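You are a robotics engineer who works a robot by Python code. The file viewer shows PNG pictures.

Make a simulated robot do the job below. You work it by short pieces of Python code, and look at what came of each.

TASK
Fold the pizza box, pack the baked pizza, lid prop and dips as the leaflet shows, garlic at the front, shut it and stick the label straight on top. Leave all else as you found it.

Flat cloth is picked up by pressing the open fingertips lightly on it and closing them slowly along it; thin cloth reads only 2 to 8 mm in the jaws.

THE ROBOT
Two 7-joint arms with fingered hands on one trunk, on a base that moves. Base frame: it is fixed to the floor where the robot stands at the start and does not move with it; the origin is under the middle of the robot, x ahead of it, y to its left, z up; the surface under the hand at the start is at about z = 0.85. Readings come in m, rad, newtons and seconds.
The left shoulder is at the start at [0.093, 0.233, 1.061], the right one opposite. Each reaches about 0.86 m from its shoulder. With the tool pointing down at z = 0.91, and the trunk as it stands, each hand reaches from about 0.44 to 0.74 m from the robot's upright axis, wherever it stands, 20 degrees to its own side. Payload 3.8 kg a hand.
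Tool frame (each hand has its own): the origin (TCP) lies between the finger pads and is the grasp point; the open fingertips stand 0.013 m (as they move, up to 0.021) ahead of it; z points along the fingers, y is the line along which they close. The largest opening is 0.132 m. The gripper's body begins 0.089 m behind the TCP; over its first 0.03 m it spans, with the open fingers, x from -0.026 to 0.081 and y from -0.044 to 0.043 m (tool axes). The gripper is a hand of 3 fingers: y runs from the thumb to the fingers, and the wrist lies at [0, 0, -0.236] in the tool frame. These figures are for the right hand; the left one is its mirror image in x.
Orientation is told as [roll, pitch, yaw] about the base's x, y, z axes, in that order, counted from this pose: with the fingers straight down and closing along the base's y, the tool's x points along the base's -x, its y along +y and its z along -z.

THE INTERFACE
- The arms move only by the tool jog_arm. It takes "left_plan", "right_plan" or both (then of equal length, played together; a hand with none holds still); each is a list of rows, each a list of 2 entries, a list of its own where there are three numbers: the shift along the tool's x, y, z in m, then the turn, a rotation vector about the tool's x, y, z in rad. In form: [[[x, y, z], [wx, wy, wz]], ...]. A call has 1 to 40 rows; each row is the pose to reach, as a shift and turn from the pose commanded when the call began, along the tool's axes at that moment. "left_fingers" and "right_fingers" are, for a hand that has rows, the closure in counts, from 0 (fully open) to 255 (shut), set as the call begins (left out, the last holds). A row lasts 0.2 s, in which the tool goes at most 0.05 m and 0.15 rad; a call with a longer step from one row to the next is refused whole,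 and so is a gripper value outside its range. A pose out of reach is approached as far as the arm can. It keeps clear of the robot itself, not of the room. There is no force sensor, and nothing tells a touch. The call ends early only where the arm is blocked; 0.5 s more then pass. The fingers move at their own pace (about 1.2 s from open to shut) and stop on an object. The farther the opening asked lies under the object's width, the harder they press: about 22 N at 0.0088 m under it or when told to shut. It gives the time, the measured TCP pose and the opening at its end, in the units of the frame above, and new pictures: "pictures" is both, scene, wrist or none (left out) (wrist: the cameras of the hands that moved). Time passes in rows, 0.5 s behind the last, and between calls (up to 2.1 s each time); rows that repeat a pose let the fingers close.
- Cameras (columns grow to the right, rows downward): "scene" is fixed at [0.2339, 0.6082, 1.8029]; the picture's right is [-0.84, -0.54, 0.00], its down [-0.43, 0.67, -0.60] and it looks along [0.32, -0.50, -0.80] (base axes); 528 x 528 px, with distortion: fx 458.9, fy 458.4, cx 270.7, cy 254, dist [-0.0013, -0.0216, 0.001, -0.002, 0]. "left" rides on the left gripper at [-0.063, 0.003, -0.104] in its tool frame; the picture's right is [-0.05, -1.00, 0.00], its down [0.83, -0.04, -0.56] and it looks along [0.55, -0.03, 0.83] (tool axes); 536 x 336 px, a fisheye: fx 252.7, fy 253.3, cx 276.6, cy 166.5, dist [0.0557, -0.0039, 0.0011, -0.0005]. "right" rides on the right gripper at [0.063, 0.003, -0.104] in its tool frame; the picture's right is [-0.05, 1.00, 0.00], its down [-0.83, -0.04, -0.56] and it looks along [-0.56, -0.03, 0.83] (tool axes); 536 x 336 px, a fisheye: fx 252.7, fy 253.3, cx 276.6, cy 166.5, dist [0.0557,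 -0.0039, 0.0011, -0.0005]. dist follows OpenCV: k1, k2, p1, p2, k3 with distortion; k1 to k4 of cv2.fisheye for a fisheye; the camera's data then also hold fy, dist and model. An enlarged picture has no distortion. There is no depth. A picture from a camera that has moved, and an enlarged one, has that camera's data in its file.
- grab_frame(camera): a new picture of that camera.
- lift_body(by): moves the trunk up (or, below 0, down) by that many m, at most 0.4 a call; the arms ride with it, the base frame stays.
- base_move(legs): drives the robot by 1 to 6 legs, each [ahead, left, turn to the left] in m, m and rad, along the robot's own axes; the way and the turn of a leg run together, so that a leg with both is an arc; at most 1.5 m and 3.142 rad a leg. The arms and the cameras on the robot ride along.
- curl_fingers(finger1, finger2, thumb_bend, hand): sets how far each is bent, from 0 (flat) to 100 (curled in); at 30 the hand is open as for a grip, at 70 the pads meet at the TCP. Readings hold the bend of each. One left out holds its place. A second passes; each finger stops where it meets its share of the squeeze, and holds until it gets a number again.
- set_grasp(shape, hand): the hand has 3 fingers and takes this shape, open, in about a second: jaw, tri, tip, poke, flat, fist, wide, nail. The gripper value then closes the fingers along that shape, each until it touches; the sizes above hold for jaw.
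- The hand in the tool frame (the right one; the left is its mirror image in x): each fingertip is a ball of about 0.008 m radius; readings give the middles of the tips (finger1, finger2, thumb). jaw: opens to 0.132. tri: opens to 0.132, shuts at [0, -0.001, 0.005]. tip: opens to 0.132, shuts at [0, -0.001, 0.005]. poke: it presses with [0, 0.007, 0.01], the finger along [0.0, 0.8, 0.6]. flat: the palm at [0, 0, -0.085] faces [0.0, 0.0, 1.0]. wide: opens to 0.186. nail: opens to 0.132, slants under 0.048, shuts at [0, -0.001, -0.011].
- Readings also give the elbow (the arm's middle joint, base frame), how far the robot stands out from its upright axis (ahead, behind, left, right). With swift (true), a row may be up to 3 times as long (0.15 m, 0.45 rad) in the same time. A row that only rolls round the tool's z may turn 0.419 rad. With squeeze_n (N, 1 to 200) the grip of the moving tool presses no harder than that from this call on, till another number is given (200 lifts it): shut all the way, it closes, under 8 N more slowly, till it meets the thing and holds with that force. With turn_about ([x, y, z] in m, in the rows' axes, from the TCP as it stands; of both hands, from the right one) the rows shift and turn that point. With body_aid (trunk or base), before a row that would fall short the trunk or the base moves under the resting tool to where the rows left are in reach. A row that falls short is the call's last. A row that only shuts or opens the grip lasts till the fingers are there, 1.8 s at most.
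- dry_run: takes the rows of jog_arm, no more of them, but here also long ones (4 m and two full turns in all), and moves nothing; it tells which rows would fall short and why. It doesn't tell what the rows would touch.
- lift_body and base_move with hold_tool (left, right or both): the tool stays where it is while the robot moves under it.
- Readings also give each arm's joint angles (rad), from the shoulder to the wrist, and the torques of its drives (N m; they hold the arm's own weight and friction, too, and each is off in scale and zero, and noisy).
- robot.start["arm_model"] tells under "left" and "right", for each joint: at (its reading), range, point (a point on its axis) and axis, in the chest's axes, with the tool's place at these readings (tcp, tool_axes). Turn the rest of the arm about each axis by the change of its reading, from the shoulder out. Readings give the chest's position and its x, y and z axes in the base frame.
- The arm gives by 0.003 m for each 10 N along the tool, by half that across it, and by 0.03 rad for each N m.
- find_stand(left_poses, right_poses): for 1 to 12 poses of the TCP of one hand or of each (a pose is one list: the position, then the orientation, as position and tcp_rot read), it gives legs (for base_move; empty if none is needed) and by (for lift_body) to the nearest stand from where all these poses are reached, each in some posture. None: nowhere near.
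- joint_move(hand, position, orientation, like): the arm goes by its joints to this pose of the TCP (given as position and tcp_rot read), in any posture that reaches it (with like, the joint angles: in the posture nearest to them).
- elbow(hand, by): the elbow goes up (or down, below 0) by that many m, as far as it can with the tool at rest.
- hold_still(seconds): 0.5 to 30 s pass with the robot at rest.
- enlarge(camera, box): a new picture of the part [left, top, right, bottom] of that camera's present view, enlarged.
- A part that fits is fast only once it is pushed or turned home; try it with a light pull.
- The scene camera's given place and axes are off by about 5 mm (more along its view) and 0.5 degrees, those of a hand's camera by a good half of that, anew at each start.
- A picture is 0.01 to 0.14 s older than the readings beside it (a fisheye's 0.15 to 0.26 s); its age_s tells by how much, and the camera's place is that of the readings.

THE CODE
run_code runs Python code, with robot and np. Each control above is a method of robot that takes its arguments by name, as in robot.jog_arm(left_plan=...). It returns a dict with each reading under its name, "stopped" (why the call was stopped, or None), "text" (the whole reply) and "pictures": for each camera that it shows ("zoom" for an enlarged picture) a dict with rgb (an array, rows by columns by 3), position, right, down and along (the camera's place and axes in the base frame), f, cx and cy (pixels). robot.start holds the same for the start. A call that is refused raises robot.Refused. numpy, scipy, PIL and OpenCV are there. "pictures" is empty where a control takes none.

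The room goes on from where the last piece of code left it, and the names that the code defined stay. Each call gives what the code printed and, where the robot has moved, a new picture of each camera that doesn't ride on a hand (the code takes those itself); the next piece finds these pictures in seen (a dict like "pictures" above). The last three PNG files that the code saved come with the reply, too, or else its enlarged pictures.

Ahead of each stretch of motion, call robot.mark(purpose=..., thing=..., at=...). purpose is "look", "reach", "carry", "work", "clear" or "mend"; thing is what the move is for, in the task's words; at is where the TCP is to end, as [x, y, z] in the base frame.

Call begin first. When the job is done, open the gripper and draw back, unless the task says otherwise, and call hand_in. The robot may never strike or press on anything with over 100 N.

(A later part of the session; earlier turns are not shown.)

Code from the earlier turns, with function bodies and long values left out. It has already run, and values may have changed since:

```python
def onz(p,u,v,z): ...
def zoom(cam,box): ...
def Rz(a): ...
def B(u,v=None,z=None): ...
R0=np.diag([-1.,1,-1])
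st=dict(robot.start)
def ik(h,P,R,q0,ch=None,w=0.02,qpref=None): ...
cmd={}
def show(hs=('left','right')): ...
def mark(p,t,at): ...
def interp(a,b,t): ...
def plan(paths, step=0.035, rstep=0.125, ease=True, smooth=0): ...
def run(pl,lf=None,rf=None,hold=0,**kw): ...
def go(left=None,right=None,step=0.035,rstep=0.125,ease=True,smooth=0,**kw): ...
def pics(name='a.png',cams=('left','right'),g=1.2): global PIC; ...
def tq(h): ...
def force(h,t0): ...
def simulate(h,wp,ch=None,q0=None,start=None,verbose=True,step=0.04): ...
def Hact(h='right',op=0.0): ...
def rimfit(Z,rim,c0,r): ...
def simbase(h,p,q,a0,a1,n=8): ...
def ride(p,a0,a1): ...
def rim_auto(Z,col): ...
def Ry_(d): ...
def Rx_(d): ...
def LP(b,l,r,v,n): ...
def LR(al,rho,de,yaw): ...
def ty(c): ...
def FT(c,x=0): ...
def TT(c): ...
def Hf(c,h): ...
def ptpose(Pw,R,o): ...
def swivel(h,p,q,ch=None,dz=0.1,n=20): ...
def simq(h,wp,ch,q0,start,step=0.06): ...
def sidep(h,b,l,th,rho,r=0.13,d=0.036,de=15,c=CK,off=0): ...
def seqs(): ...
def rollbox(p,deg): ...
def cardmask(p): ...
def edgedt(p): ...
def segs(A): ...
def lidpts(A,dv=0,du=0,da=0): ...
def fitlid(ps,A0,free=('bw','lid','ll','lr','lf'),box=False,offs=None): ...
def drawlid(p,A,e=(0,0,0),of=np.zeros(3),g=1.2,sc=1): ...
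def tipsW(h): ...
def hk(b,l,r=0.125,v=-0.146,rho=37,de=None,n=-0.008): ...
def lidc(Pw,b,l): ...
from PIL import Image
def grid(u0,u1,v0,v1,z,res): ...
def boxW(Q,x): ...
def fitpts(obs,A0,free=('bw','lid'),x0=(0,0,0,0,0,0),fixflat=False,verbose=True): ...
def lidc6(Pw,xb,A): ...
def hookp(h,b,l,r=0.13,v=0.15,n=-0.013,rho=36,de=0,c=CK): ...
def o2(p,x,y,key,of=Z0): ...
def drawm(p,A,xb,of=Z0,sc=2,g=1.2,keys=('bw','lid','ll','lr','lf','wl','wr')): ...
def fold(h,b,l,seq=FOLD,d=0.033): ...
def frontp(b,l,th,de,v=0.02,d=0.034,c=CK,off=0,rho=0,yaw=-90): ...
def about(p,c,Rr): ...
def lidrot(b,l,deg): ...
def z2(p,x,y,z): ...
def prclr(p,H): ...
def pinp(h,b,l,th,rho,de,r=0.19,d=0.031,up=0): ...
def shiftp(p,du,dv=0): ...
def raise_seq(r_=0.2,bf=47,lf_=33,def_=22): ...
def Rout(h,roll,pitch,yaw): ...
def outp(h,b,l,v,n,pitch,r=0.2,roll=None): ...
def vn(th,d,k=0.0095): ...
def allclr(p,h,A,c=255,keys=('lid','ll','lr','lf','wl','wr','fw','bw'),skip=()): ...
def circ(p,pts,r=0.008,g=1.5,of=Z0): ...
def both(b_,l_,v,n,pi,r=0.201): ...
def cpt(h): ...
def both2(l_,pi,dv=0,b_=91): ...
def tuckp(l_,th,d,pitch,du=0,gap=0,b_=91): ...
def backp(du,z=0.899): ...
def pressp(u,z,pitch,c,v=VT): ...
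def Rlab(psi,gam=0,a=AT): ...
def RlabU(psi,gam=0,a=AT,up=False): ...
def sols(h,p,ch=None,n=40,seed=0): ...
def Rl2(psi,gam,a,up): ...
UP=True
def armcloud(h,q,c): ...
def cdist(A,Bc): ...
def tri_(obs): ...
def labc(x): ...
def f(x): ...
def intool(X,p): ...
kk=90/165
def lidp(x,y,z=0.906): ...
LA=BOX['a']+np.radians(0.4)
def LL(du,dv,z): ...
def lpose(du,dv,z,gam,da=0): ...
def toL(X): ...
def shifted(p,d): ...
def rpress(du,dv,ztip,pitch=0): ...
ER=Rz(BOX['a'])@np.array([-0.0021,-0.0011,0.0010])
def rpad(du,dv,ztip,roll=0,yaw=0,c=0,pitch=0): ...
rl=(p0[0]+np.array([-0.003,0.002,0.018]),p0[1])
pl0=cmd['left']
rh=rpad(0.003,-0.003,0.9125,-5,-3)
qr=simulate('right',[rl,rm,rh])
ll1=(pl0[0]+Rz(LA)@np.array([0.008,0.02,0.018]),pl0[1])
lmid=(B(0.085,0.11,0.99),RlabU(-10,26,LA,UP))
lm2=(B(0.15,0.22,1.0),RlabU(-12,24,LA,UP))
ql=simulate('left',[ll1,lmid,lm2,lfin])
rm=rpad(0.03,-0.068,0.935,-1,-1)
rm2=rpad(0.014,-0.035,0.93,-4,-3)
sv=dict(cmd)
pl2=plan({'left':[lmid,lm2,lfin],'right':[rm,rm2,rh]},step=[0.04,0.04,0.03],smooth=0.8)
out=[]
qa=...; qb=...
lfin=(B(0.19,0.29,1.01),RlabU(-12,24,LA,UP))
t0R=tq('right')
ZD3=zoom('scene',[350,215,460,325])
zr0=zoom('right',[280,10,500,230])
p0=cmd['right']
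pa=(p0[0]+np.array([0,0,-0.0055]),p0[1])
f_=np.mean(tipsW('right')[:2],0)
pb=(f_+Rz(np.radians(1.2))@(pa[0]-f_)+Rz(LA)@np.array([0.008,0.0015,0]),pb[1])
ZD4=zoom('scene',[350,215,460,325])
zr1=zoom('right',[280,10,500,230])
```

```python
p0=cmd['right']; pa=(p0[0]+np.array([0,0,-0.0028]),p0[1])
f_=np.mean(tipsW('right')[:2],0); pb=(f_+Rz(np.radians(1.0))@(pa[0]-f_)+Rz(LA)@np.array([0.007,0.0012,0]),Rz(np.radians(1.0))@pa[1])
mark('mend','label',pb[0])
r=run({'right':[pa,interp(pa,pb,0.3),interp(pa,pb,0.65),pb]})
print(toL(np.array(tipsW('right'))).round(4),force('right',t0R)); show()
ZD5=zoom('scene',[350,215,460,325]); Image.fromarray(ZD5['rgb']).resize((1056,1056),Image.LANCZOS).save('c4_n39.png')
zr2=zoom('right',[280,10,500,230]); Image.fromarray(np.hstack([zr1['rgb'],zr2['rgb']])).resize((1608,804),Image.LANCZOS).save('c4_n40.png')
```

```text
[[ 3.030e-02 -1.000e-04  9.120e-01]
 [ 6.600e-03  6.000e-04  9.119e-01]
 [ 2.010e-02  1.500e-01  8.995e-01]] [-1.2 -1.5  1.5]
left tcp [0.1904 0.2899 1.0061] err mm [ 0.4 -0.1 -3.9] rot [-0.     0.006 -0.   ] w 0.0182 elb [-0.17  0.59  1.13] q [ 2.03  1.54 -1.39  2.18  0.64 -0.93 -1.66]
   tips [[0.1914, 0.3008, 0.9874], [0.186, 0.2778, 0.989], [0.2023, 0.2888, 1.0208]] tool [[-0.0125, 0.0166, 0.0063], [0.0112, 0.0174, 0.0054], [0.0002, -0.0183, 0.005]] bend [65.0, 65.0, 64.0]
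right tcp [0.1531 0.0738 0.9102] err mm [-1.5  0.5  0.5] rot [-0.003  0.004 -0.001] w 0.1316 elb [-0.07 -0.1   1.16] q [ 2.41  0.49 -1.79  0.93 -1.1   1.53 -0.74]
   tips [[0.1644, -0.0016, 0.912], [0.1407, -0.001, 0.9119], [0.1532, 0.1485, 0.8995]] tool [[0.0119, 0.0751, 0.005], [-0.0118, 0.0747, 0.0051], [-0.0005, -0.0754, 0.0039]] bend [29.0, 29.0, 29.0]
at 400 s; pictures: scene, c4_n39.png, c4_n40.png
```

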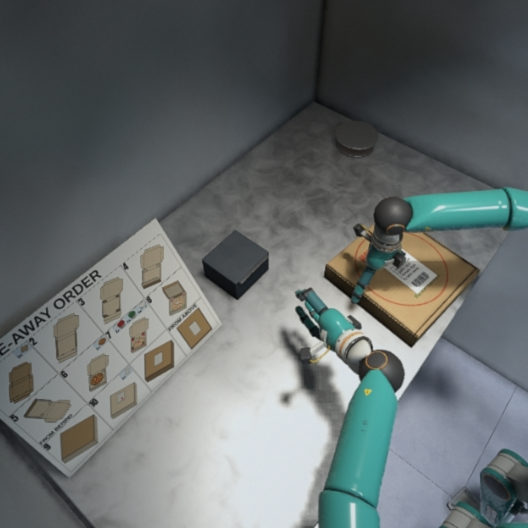

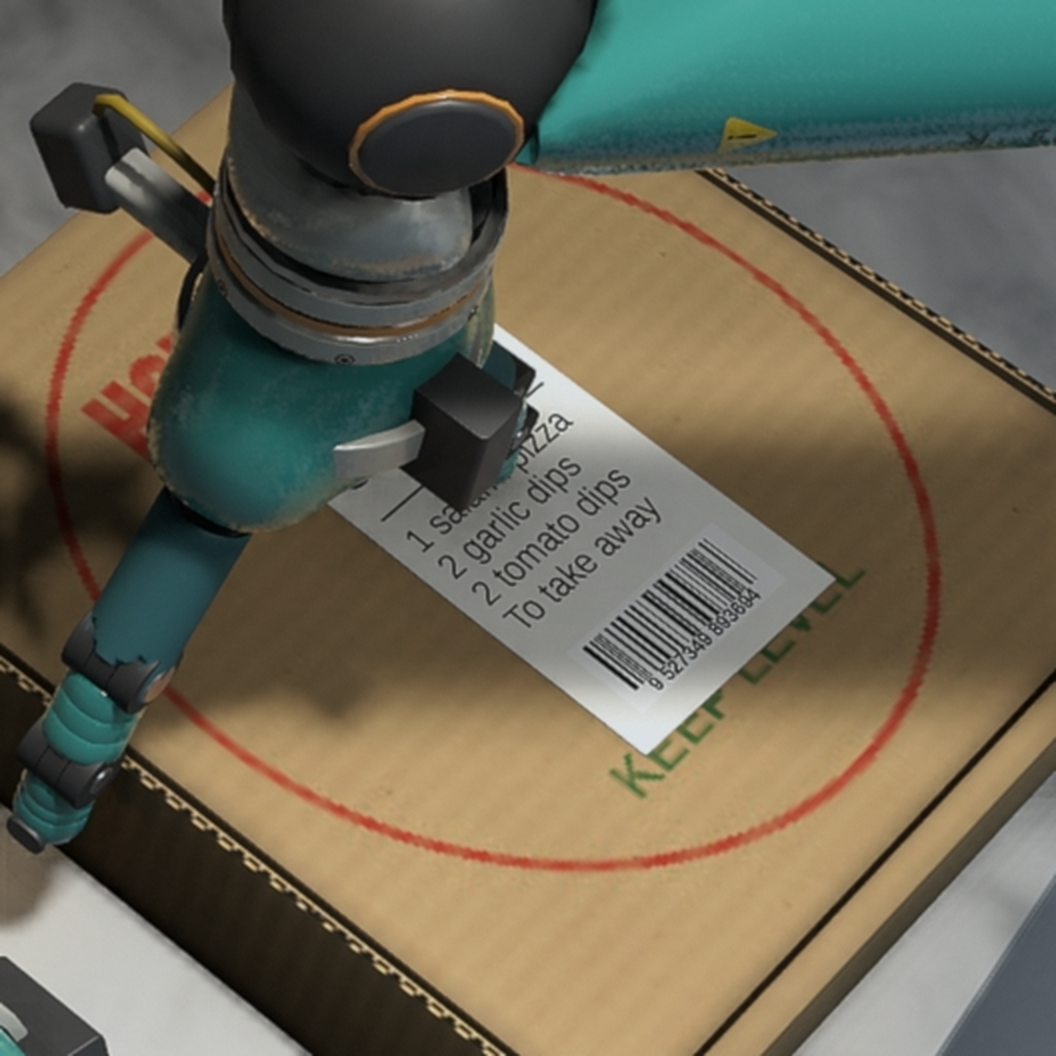

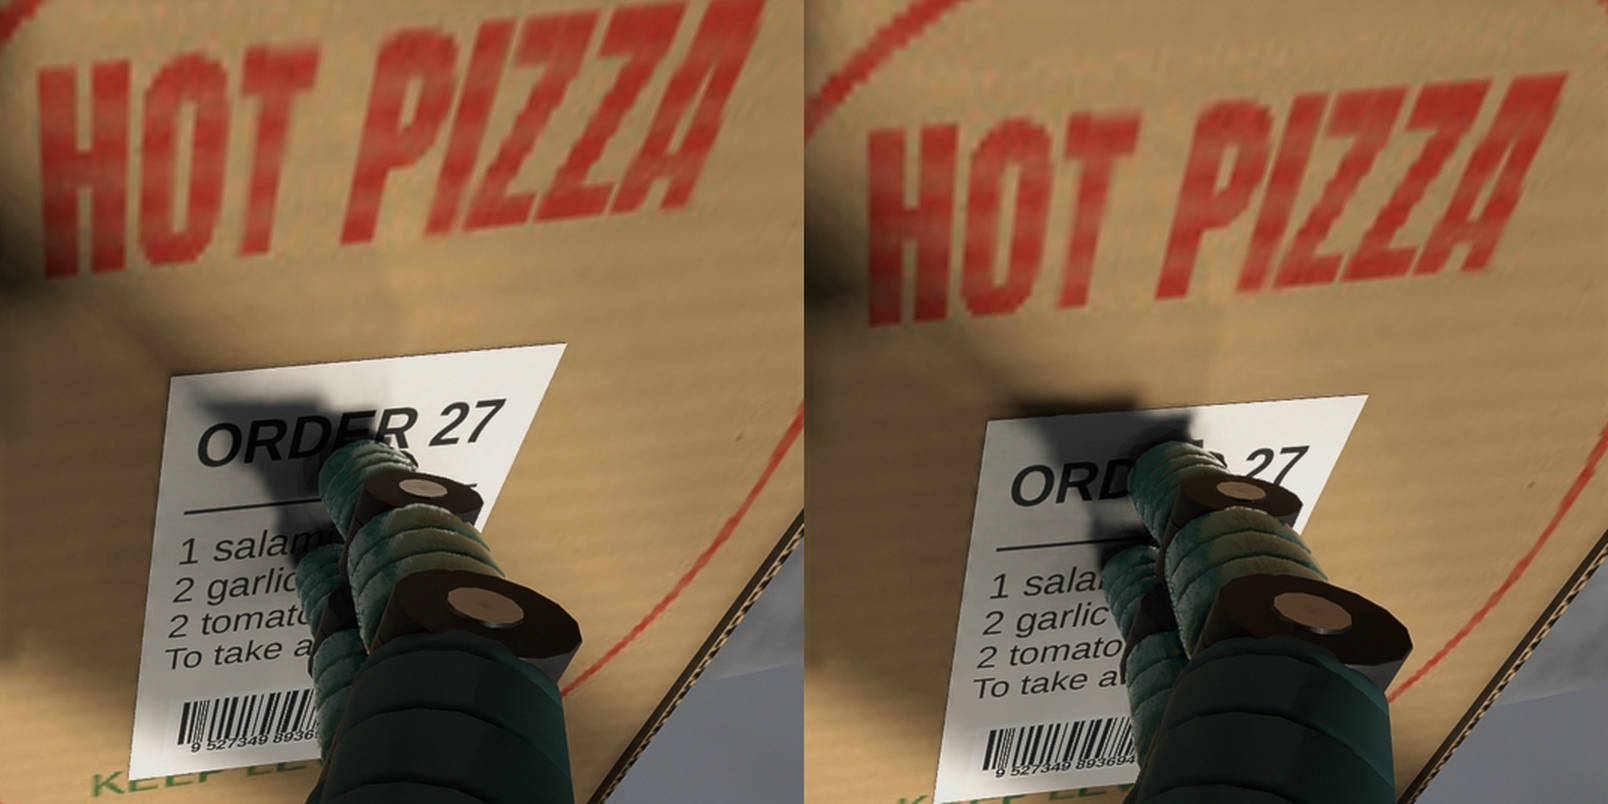

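```python
p0=cmd['right']; pa=(p0[0]+np.array([0,0,-0.003]),p0[1]); pb=(pa[0]+Rz(LA)@np.array([0.005,0.0,0]),pa[1])
mark('work','label',pb[0])
r=run({'right':[pa,interp(pa,pb,0.5),pb]})
print(toL(np.array(tipsW('right'))).round(4),force('right',t0R)); show()
ZD6=zoom('scene',[350,215,460,325]); Image.fromarray(ZD6['rgb']).resize((1056,1056),Image.LANCZOS).save('c4_n41.png')
zr3=zoom('right',[280,10,500,230]); Image.fromarray(np.hstack([zr2['rgb'],zr3['rgb']])).resize((1608,804),Image.LANCZOS).save('c4_n42.png')
```

```text
[[3.440e-02 1.100e-03 9.132e-01]
 [1.050e-02 7.000e-04 9.129e-01]
 [2.450e-02 1.492e-01 8.994e-01]] [-3.4 -1.6  3.9]
left tcp [0.19   0.2899 1.0062] err mm [ 0.  -0.1 -3.8] rot [-0.     0.006 -0.   ] w 0.0182 elb [-0.17  0.59  1.13] q [ 2.03  1.54 -1.39  2.18  0.64 -0.93 -1.66]
   tips [[0.1911, 0.3008, 0.9875], [0.1857, 0.2778, 0.9891], [0.202, 0.2888, 1.0209]] tool [[-0.0125, 0.0166, 0.0063], [0.0112, 0.0174, 0.0054], [0.0002, -0.0183, 0.005]] bend [65.0, 65.0, 64.0]
right tcp [0.1573 0.0731 0.9108] err mm [-2.4 -0.2  4.1] rot [-0.012  0.006 -0.003] w 0.1316 elb [-0.07 -0.1   1.16] q [ 2.4   0.47 -1.79  0.88 -1.1   1.55 -0.76]
   tips [[0.1685, -0.0003, 0.9132], [0.1446, -0.0009, 0.9129], [0.1575, 0.1477, 0.8994]] tool [[0.012, 0.0732, 0.0049], [-0.0119, 0.074, 0.0053], [-0.0005, -0.0754, 0.0039]] bend [30.0, 30.0, 29.0]
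at 401 s; pictures: scene, c4_n41.png, c4_n42.png
```

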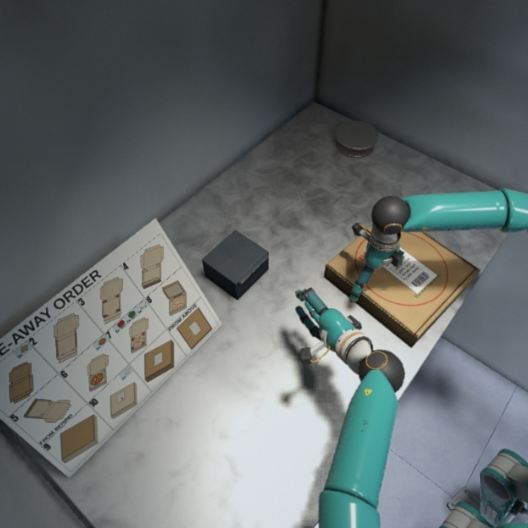

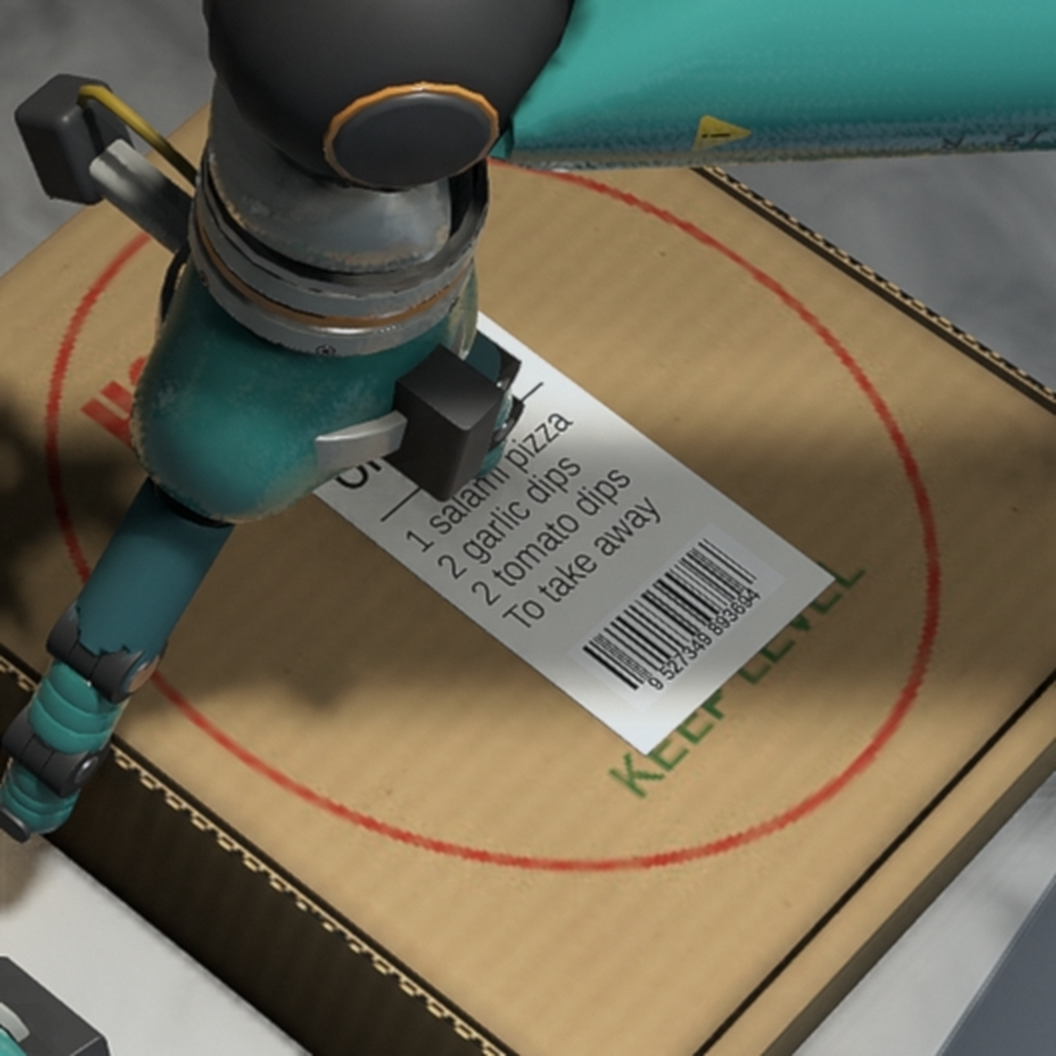

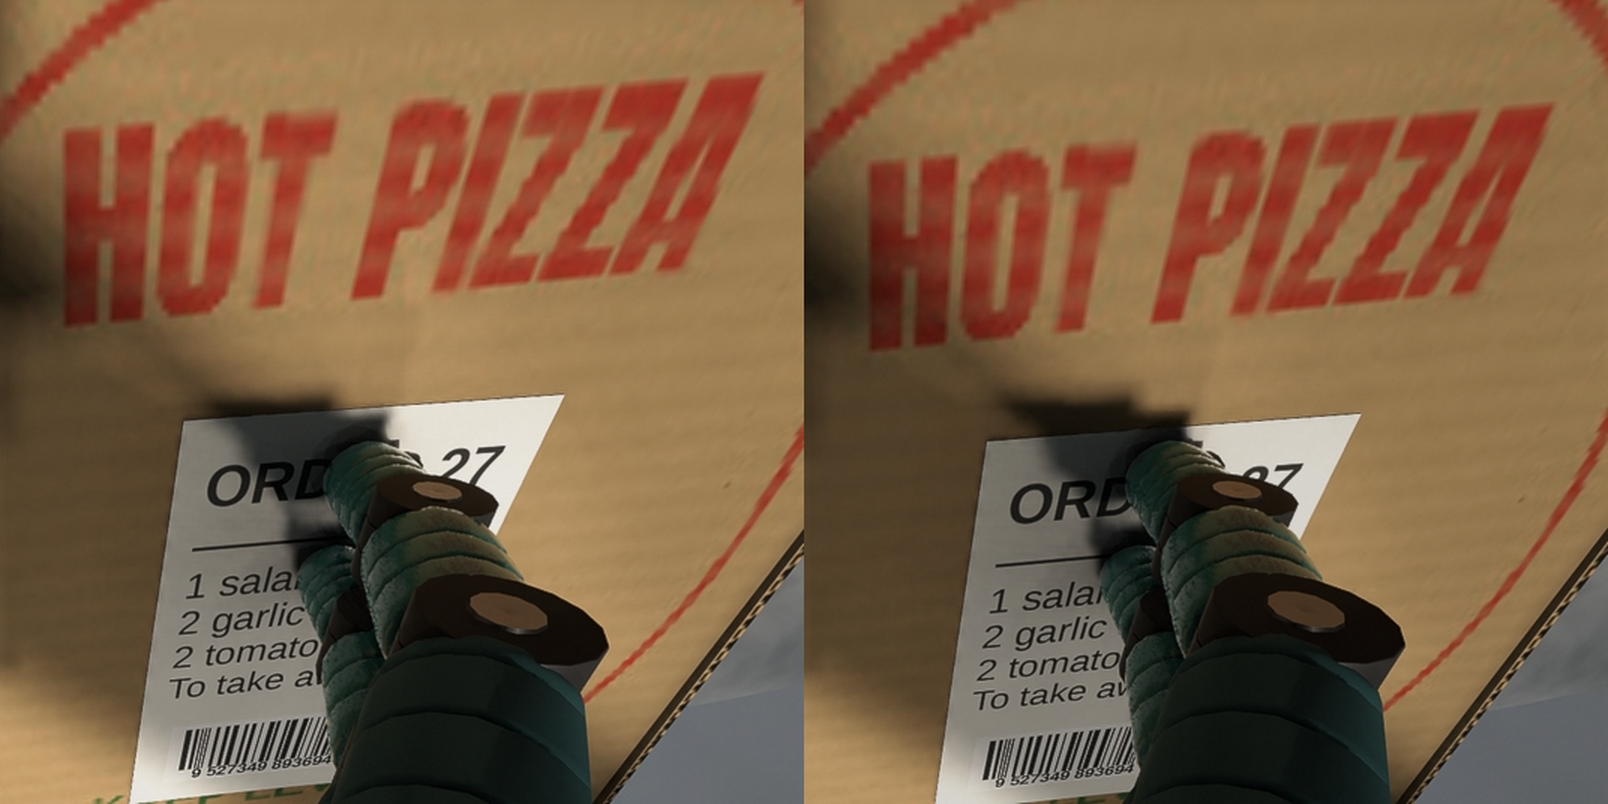

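```python
LBC=np.array([-0.018,-0.0020]); LBA=-3.0
def lane(s,t,z,roll=3):
    a=np.radians(LBA); du=LBC[0]+s*np.cos(a)-t*np.sin(a); dv=LBC[1]+s*np.sin(a)+t*np.cos(a)
    return rpad(du,dv,z,roll,LBA)
p0=cmd['right']; fc=p0[0]+p0[1]@np.array([0,ty(0),0.005])+ER; print(toL(fc).round(4))
zc=fc[2]-0.008
w=[lane(0.005,0,zc,-1),lane(-0.038,0,zc-0.0005,2)]
mark('work','label',w[-1][0])
r=go(right=w,step=0.011,rstep=0.03,hold=1)
print(toL(np.array(tipsW('right'))).round(4),force('right',t0R)); show()
ZD7=zoom('scene',[350,215,460,325]); Image.fromarray(ZD7['rgb']).resize((1056,1056),Image.LANCZOS).save('c4_n43.png')
pics('c4_n44.png',['right'])
```

```text
[ 2.290e-02 -2.000e-04  9.092e-01]
[[-4.320e-02 -2.000e-04  9.122e-01]
 [-6.750e-02  1.000e-04  9.112e-01]
 [-4.910e-02  1.488e-01  9.169e-01]] [ 2.4 -2.4  6.6]
left tcp [0.1904 0.2902 1.006 ] err mm [ 0.4  0.2 -4. ] rot [-0.     0.006 -0.   ] w 0.0182 elb [-0.17  0.59  1.13] q [ 2.02  1.54 -1.39  2.18  0.64 -0.92 -1.66]
   tips [[0.1915, 0.3011, 0.9873], [0.186, 0.2781, 0.9889], [0.2023, 0.2891, 1.0207]] tool [[-0.0125, 0.0166, 0.0063], [0.0112, 0.0174, 0.0054], [0.0002, -0.0183, 0.005]] bend [65.0, 65.0, 64.0]
right tcp [0.0816 0.0713 0.9189] err mm [-2.  -1.2  3.6] rot [-0.009  0.004  0.008] w 0.1322 elb [-0.09 -0.18  1.2 ] q [ 2.47  0.74 -1.76  1.44 -1.07  1.36 -0.48]
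   tips [[0.0909, -0.0021, 0.9122], [0.0666, -0.002, 0.9112], [0.0839, 0.1468, 0.9169]] tool [[0.012, 0.0732, 0.0049], [-0.0122, 0.074, 0.0059], [-0.0005, -0.0754, 0.0039]] bend [30.0, 30.0, 30.0]
at 403 s; pictures: scene, c4_n43.png, c4_n44.png
```

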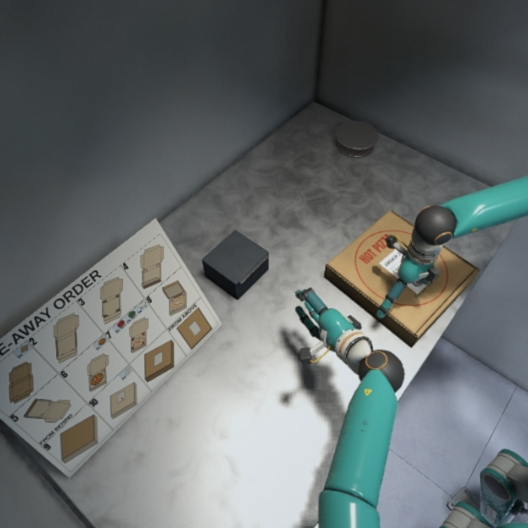

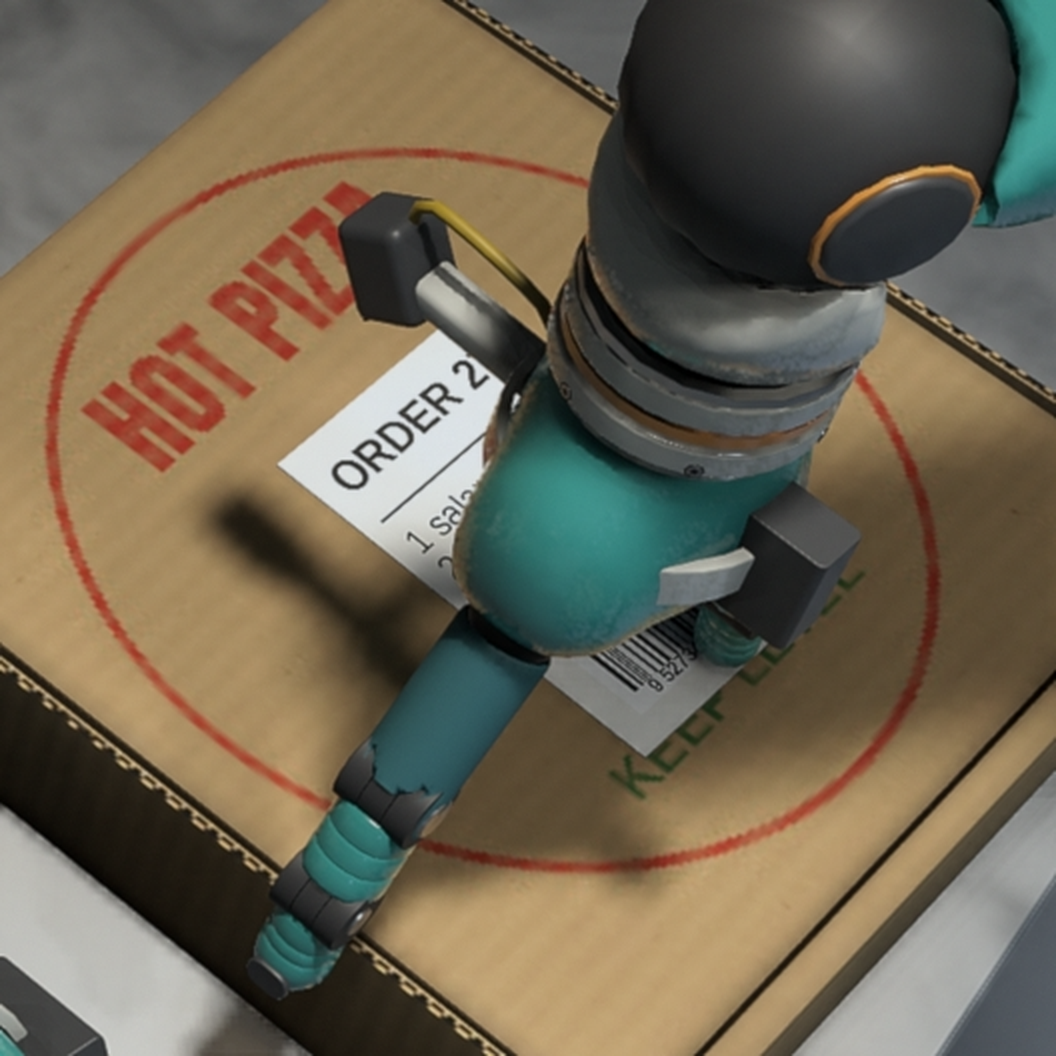

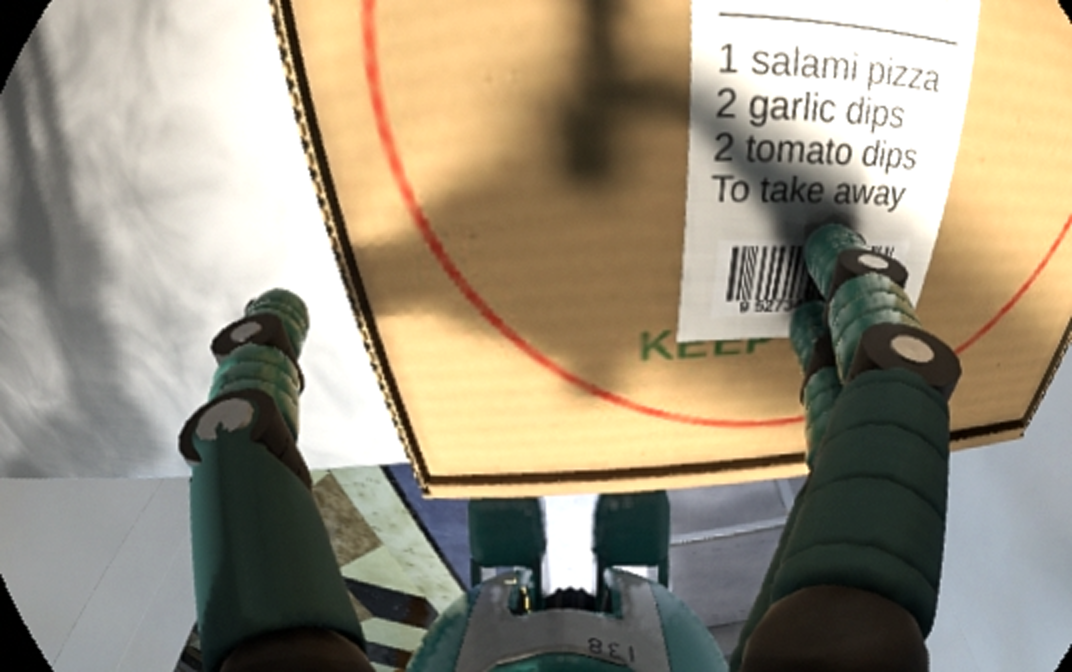

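```python
w=[lane(-0.038,0.026,zc-0.0005,3),lane(0.038,0.026,zc,4),lane(0.038,-0.025,zc,4),lane(-0.038,-0.025,zc-0.0005,4)]
simulate('right',w,verbose=False)
mark('work','label',w[-1][0])
r=go(right=w,step=0.011,rstep=0.03,hold=1)
print(toL(np.array(tipsW('right'))).round(4),force('right',t0R)); show()
ZD8=zoom('scene',[350,215,460,325]); Image.fromarray(ZD8['rgb']).resize((1056,1056),Image.LANCZOS).save('c4_n45.png')
pics('c4_n46.png',['right'])
```

```text
right min vT -0.143 err 0.0 margin 0.51 elb zmin 1.16
[[-0.0422 -0.0251  0.9088]
 [-0.0676 -0.0238  0.9098]
 [-0.049   0.1246  0.9198]] [ 2.  -3.2  6.4]
left tcp [0.1902 0.2901 1.0062] err mm [ 0.2  0.1 -3.8] rot [-0.     0.006 -0.   ] w 0.0182 elb [-0.17  0.59  1.13] q [ 2.03  1.55 -1.39  2.19  0.65 -0.93 -1.67]
   tips [[0.1913, 0.301, 0.9875], [0.1858, 0.2779, 0.9891], [0.2022, 0.2889, 1.0209]] tool [[-0.0125, 0.0166, 0.0063], [0.0112, 0.0174, 0.0054], [0.0002, -0.0183, 0.005]] bend [65.0, 65.0, 64.0]
right tcp [0.082  0.0471 0.9191] err mm [-0.5 -0.1  1.3] rot [-0.009 -0.     0.008] w 0.1319 elb [-0.09 -0.21  1.19] q [ 2.46  0.84 -1.75  1.5  -1.08  1.34 -0.5 ]
   tips [[0.0921, -0.0271, 0.9088], [0.0666, -0.0259, 0.9098], [0.0843, 0.1226, 0.9198]] tool [[0.0129, 0.0743, 0.0058], [-0.0126, 0.074, 0.0048], [-0.0005, -0.0754, 0.0039]] bend [30.0, 30.0, 29.0]
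at 408 s; pictures: scene, c4_n45.png, c4_n46.png
```

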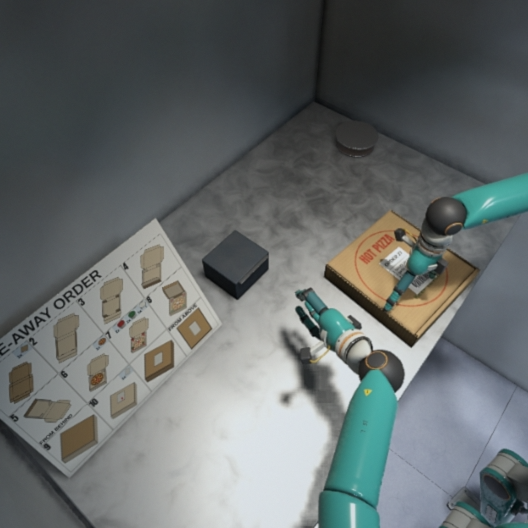

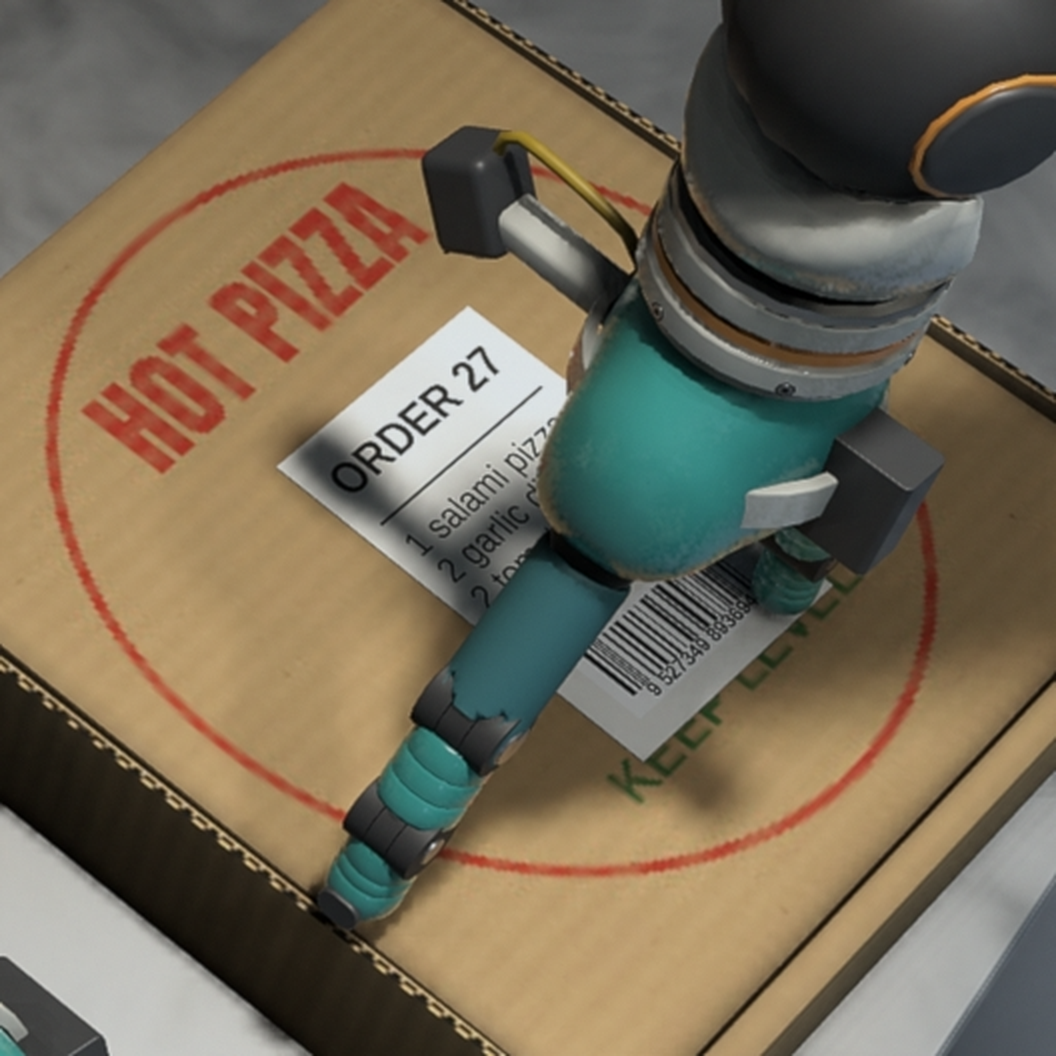

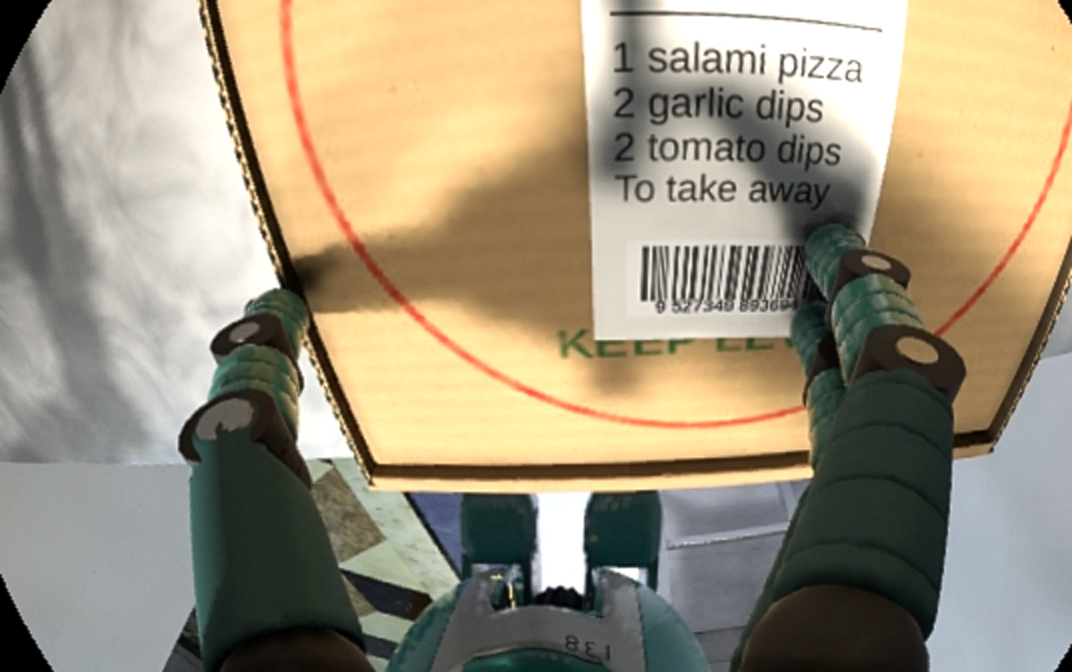

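```python
p0=cmd['right']
ra=(p0[0]+np.array([0,0,0.03]),p0[1]); rfin=(B(0.13,-0.09,1.07),Rz(LA)@Ry_(-15)@Rz(np.pi)@R0)
pl0=cmd['left']; la=(pl0[0]+np.array([0,0,0.012]),pl0[1]); lf2=(pl0[0]+Rz(LA)@np.array([0,0.015,0.05]),pl0[1])
simulate('right',[ra,rfin]); simulate('left',[la,lf2])
mark('clear','pizza box',rfin[0])
r=go(left=[la,lf2],right=[ra,rfin],step=[0.015,0.035],smooth=0.8,lf=0,squeeze_n=200); show()
pics('c4_n47.png',['right'])
ZF=zoom('scene',[318,195,483,360]); Image.fromarray(ZF['rgb']).resize((1056,1056),Image.LANCZOS).save('c4_n48.png')
```

```text
0 [ 2.5   0.85 -1.73  1.47 -1.04  1.39 -0.51] elbT [-0.24 -0.14  1.21] wrT [-0.03  0.07  1.18] e 0.0 0.0
   1 [ 2.66  1.12 -1.73  1.44 -1.19  1.52 -0.79] elbT [-0.3  -0.21  1.24] wrT [-0.06 -0.04  1.3 ] e 0.0 0.0
right min vT -0.207 err 0.0 margin 0.3 elb zmin 1.21
   0 [ 2.06  1.55 -1.38  2.19  0.69 -0.94 -1.69] elbT [-0.21  0.67  1.13] wrT [-0.09  0.39  1.12] e 0.0 0.0
   1 [ 2.14  1.6  -1.36  2.15  0.84 -0.92 -1.81] elbT [-0.23  0.67  1.14] wrT [-0.09  0.41  1.15] e 0.0 0.0
left min vT 0.391 err 0.0 margin 0.33 elb zmin 1.13
left tcp [0.1905 0.3062 1.0572] err mm [ 0.6  1.2 -2.8] rot [-0.     0.006 -0.   ] w 0.1321 elb [-0.19  0.6   1.15] q [ 2.12  1.6  -1.35  2.14  0.83 -0.91 -1.82]
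   tips [[0.1676, 0.3161, 0.9864], [0.162, 0.2942, 0.9889], [0.2249, 0.3052, 1.1248]] tool [[-0.0117, 0.0739, 0.0061], [0.011, 0.074, 0.0045], [0.0005, -0.0758, 0.0037]] bend [30.0, 30.0, 30.0]
right tcp [ 0.1273 -0.0913  1.0695] err mm [-2.7 -1.3 -0.5] rot [0.001 0.003 0.001] w 0.1318 elb [-0.16 -0.28  1.24] q [ 2.66  1.13 -1.74  1.45 -1.19  1.52 -0.79]
   tips [[0.1408, -0.1658, 1.0675], [0.1169, -0.1654, 1.0616], [0.1272, -0.0159, 1.0656]] tool [[0.012, 0.0746, 0.0052], [-0.0126, 0.074, 0.0048], [-0.0005, -0.0754, 0.0039]] bend [30.0, 30.0, 30.0]
at 411 s; pictures: scene, c4_n47.png, c4_n48.png
```

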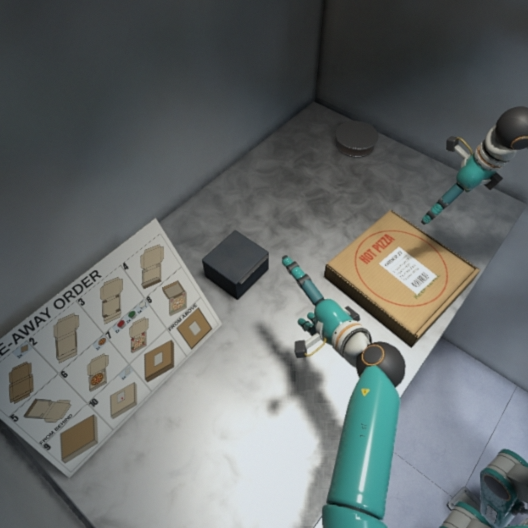

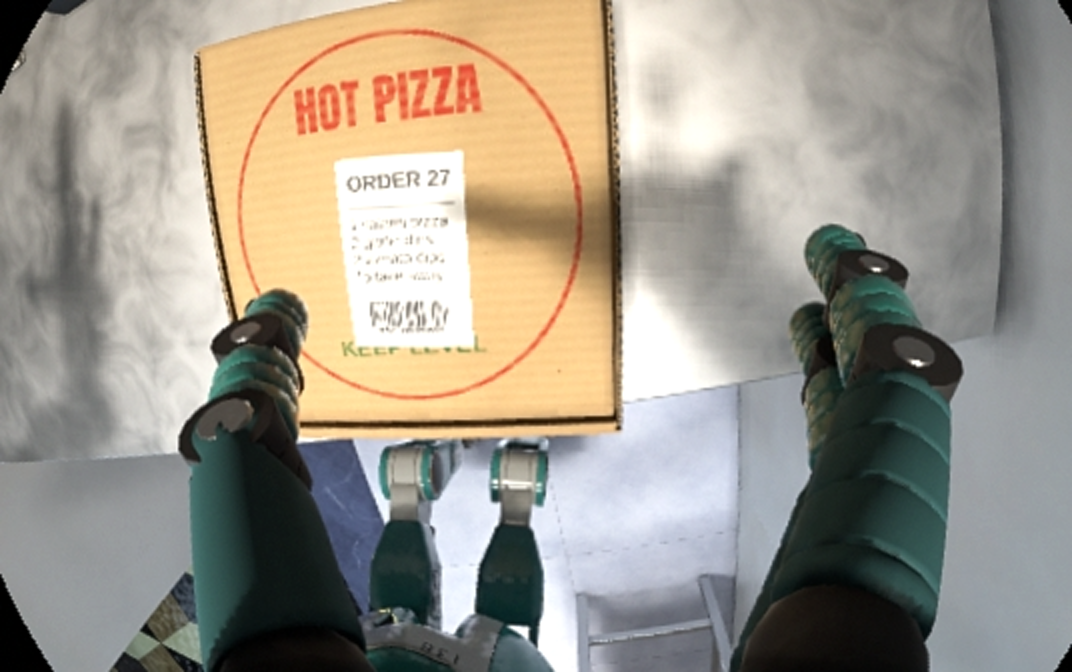

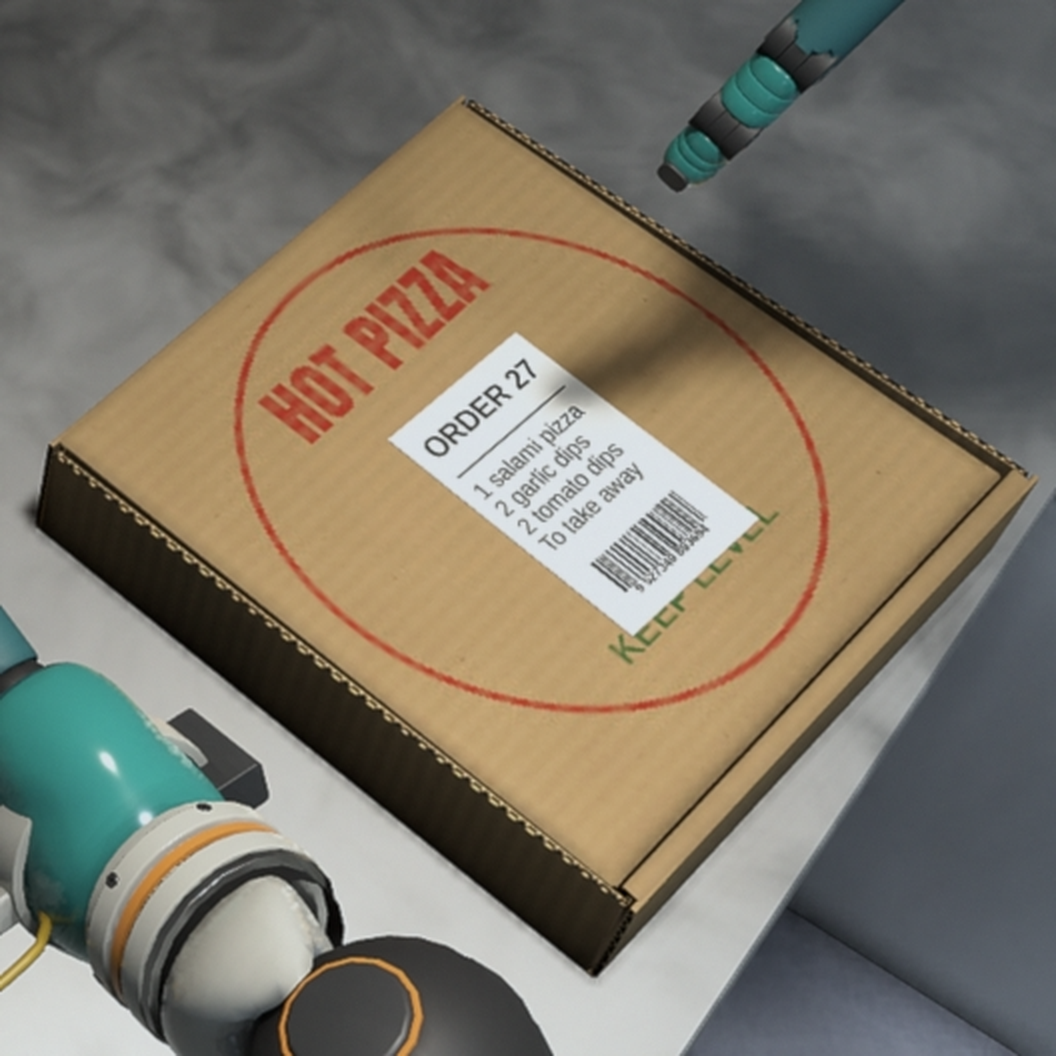

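```python
zq=zoom('right',[80,0,320,240]); Image.fromarray(zq['rgb']).resize((1072,1072),Image.LANCZOS).save('c4_n49.png')
P_={nm:toL(onz(ZF,(x+4*kk)/2-.25,(y+11*kk)/2-.25,z)) for nm,(x,y,z) in dict(fl=(388,438,0.905),fr=(515,332,0.905),nr=(763,519,0.903),nl=(634,636,0.903)).items()}
print({k:v.round(4) for k,v in P_.items()})
d=(P_['fl']+P_['fr']-P_['nl']-P_['nr'])/2; print('angle',np.degrees(np.arctan2(d[1],d[0])).round(1),'centre',np.mean(list(P_.values()),0).round(4))
a=robot.start['pictures']['scene']['rgb'] if 'pictures' in robot.start else None
b=robot.grab_frame(camera='scene')['pictures']['scene']['rgb']
Image.fromarray(np.hstack([a,b])).resize((1584,792),Image.LANCZOS).save('c4_n50.png')
```

```text
{'fl': array([0.0419, 0.0322, 0.905 ]), 'fr': array([ 0.039 , -0.0435,  0.905 ]), 'nr': array([-0.077 , -0.0398,  0.903 ]), 'nl': array([-0.0734,  0.0369,  0.903 ])}
angle -2.1 centre [-0.0174 -0.0035  0.904 ]
at 411 s; pictures: c4_n49.png, c4_n50.png
```

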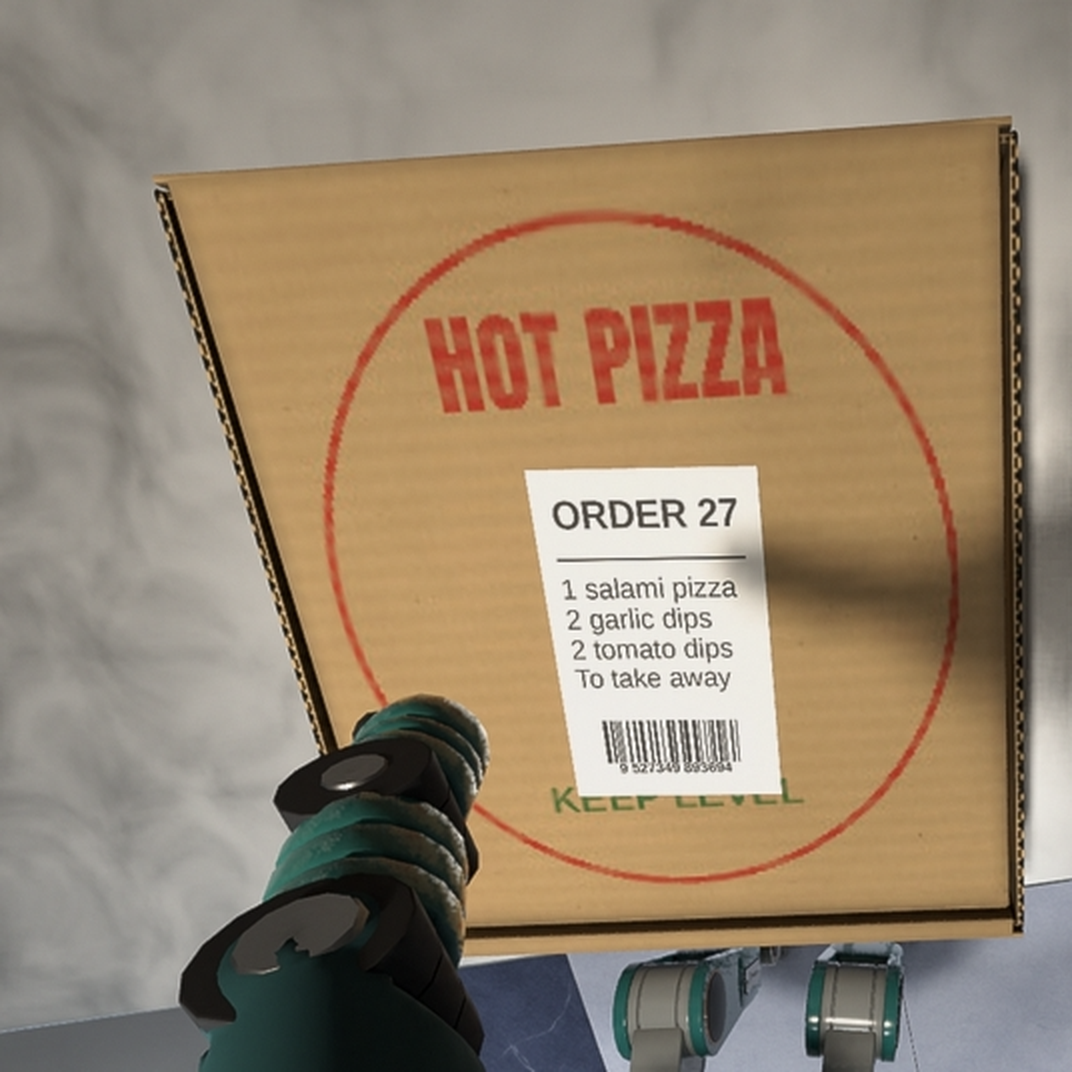

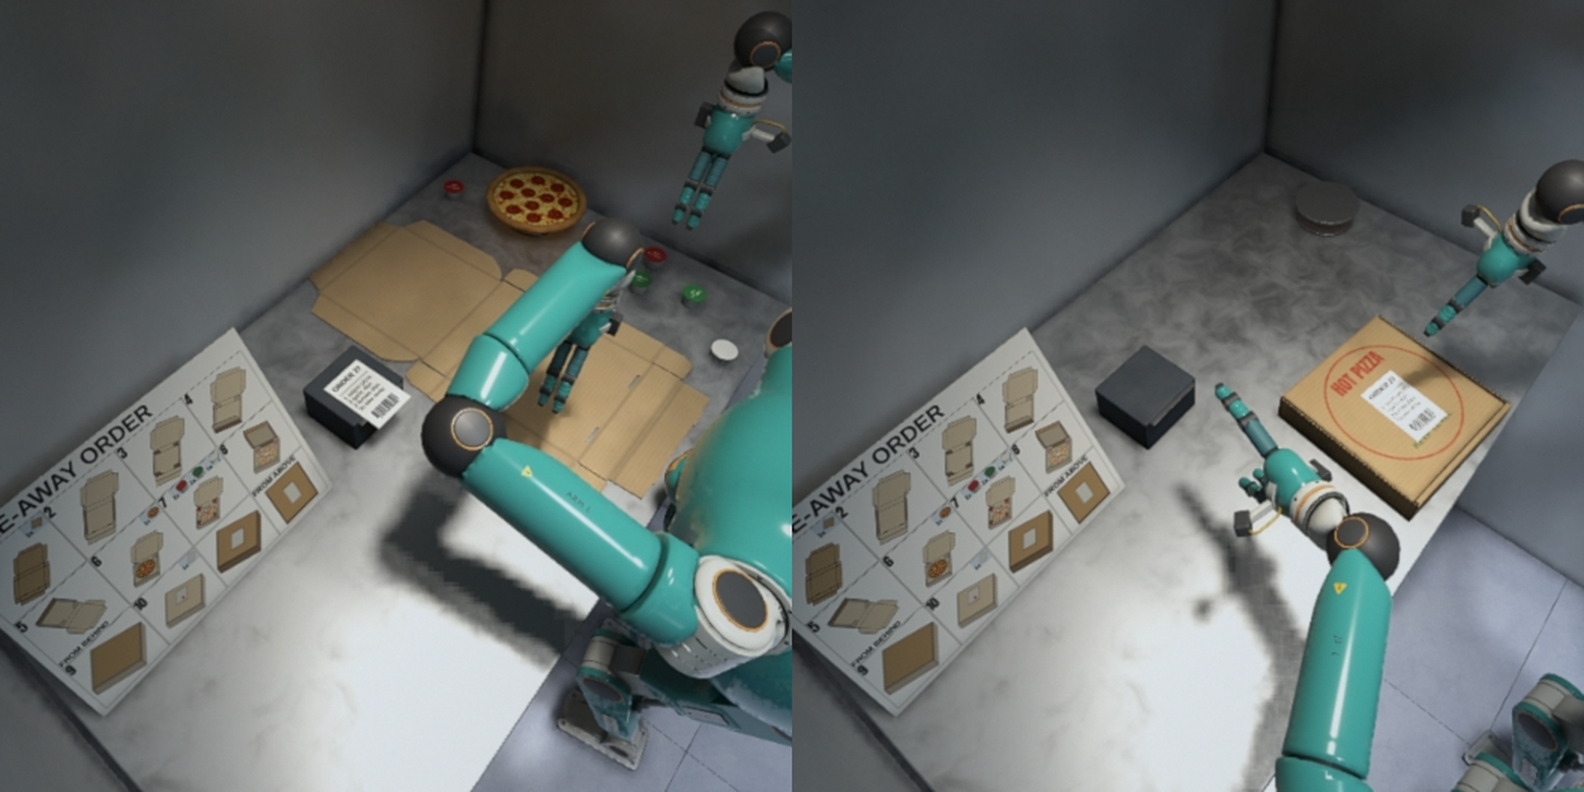

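Request:
hand_in()

```text
Handed in.
```

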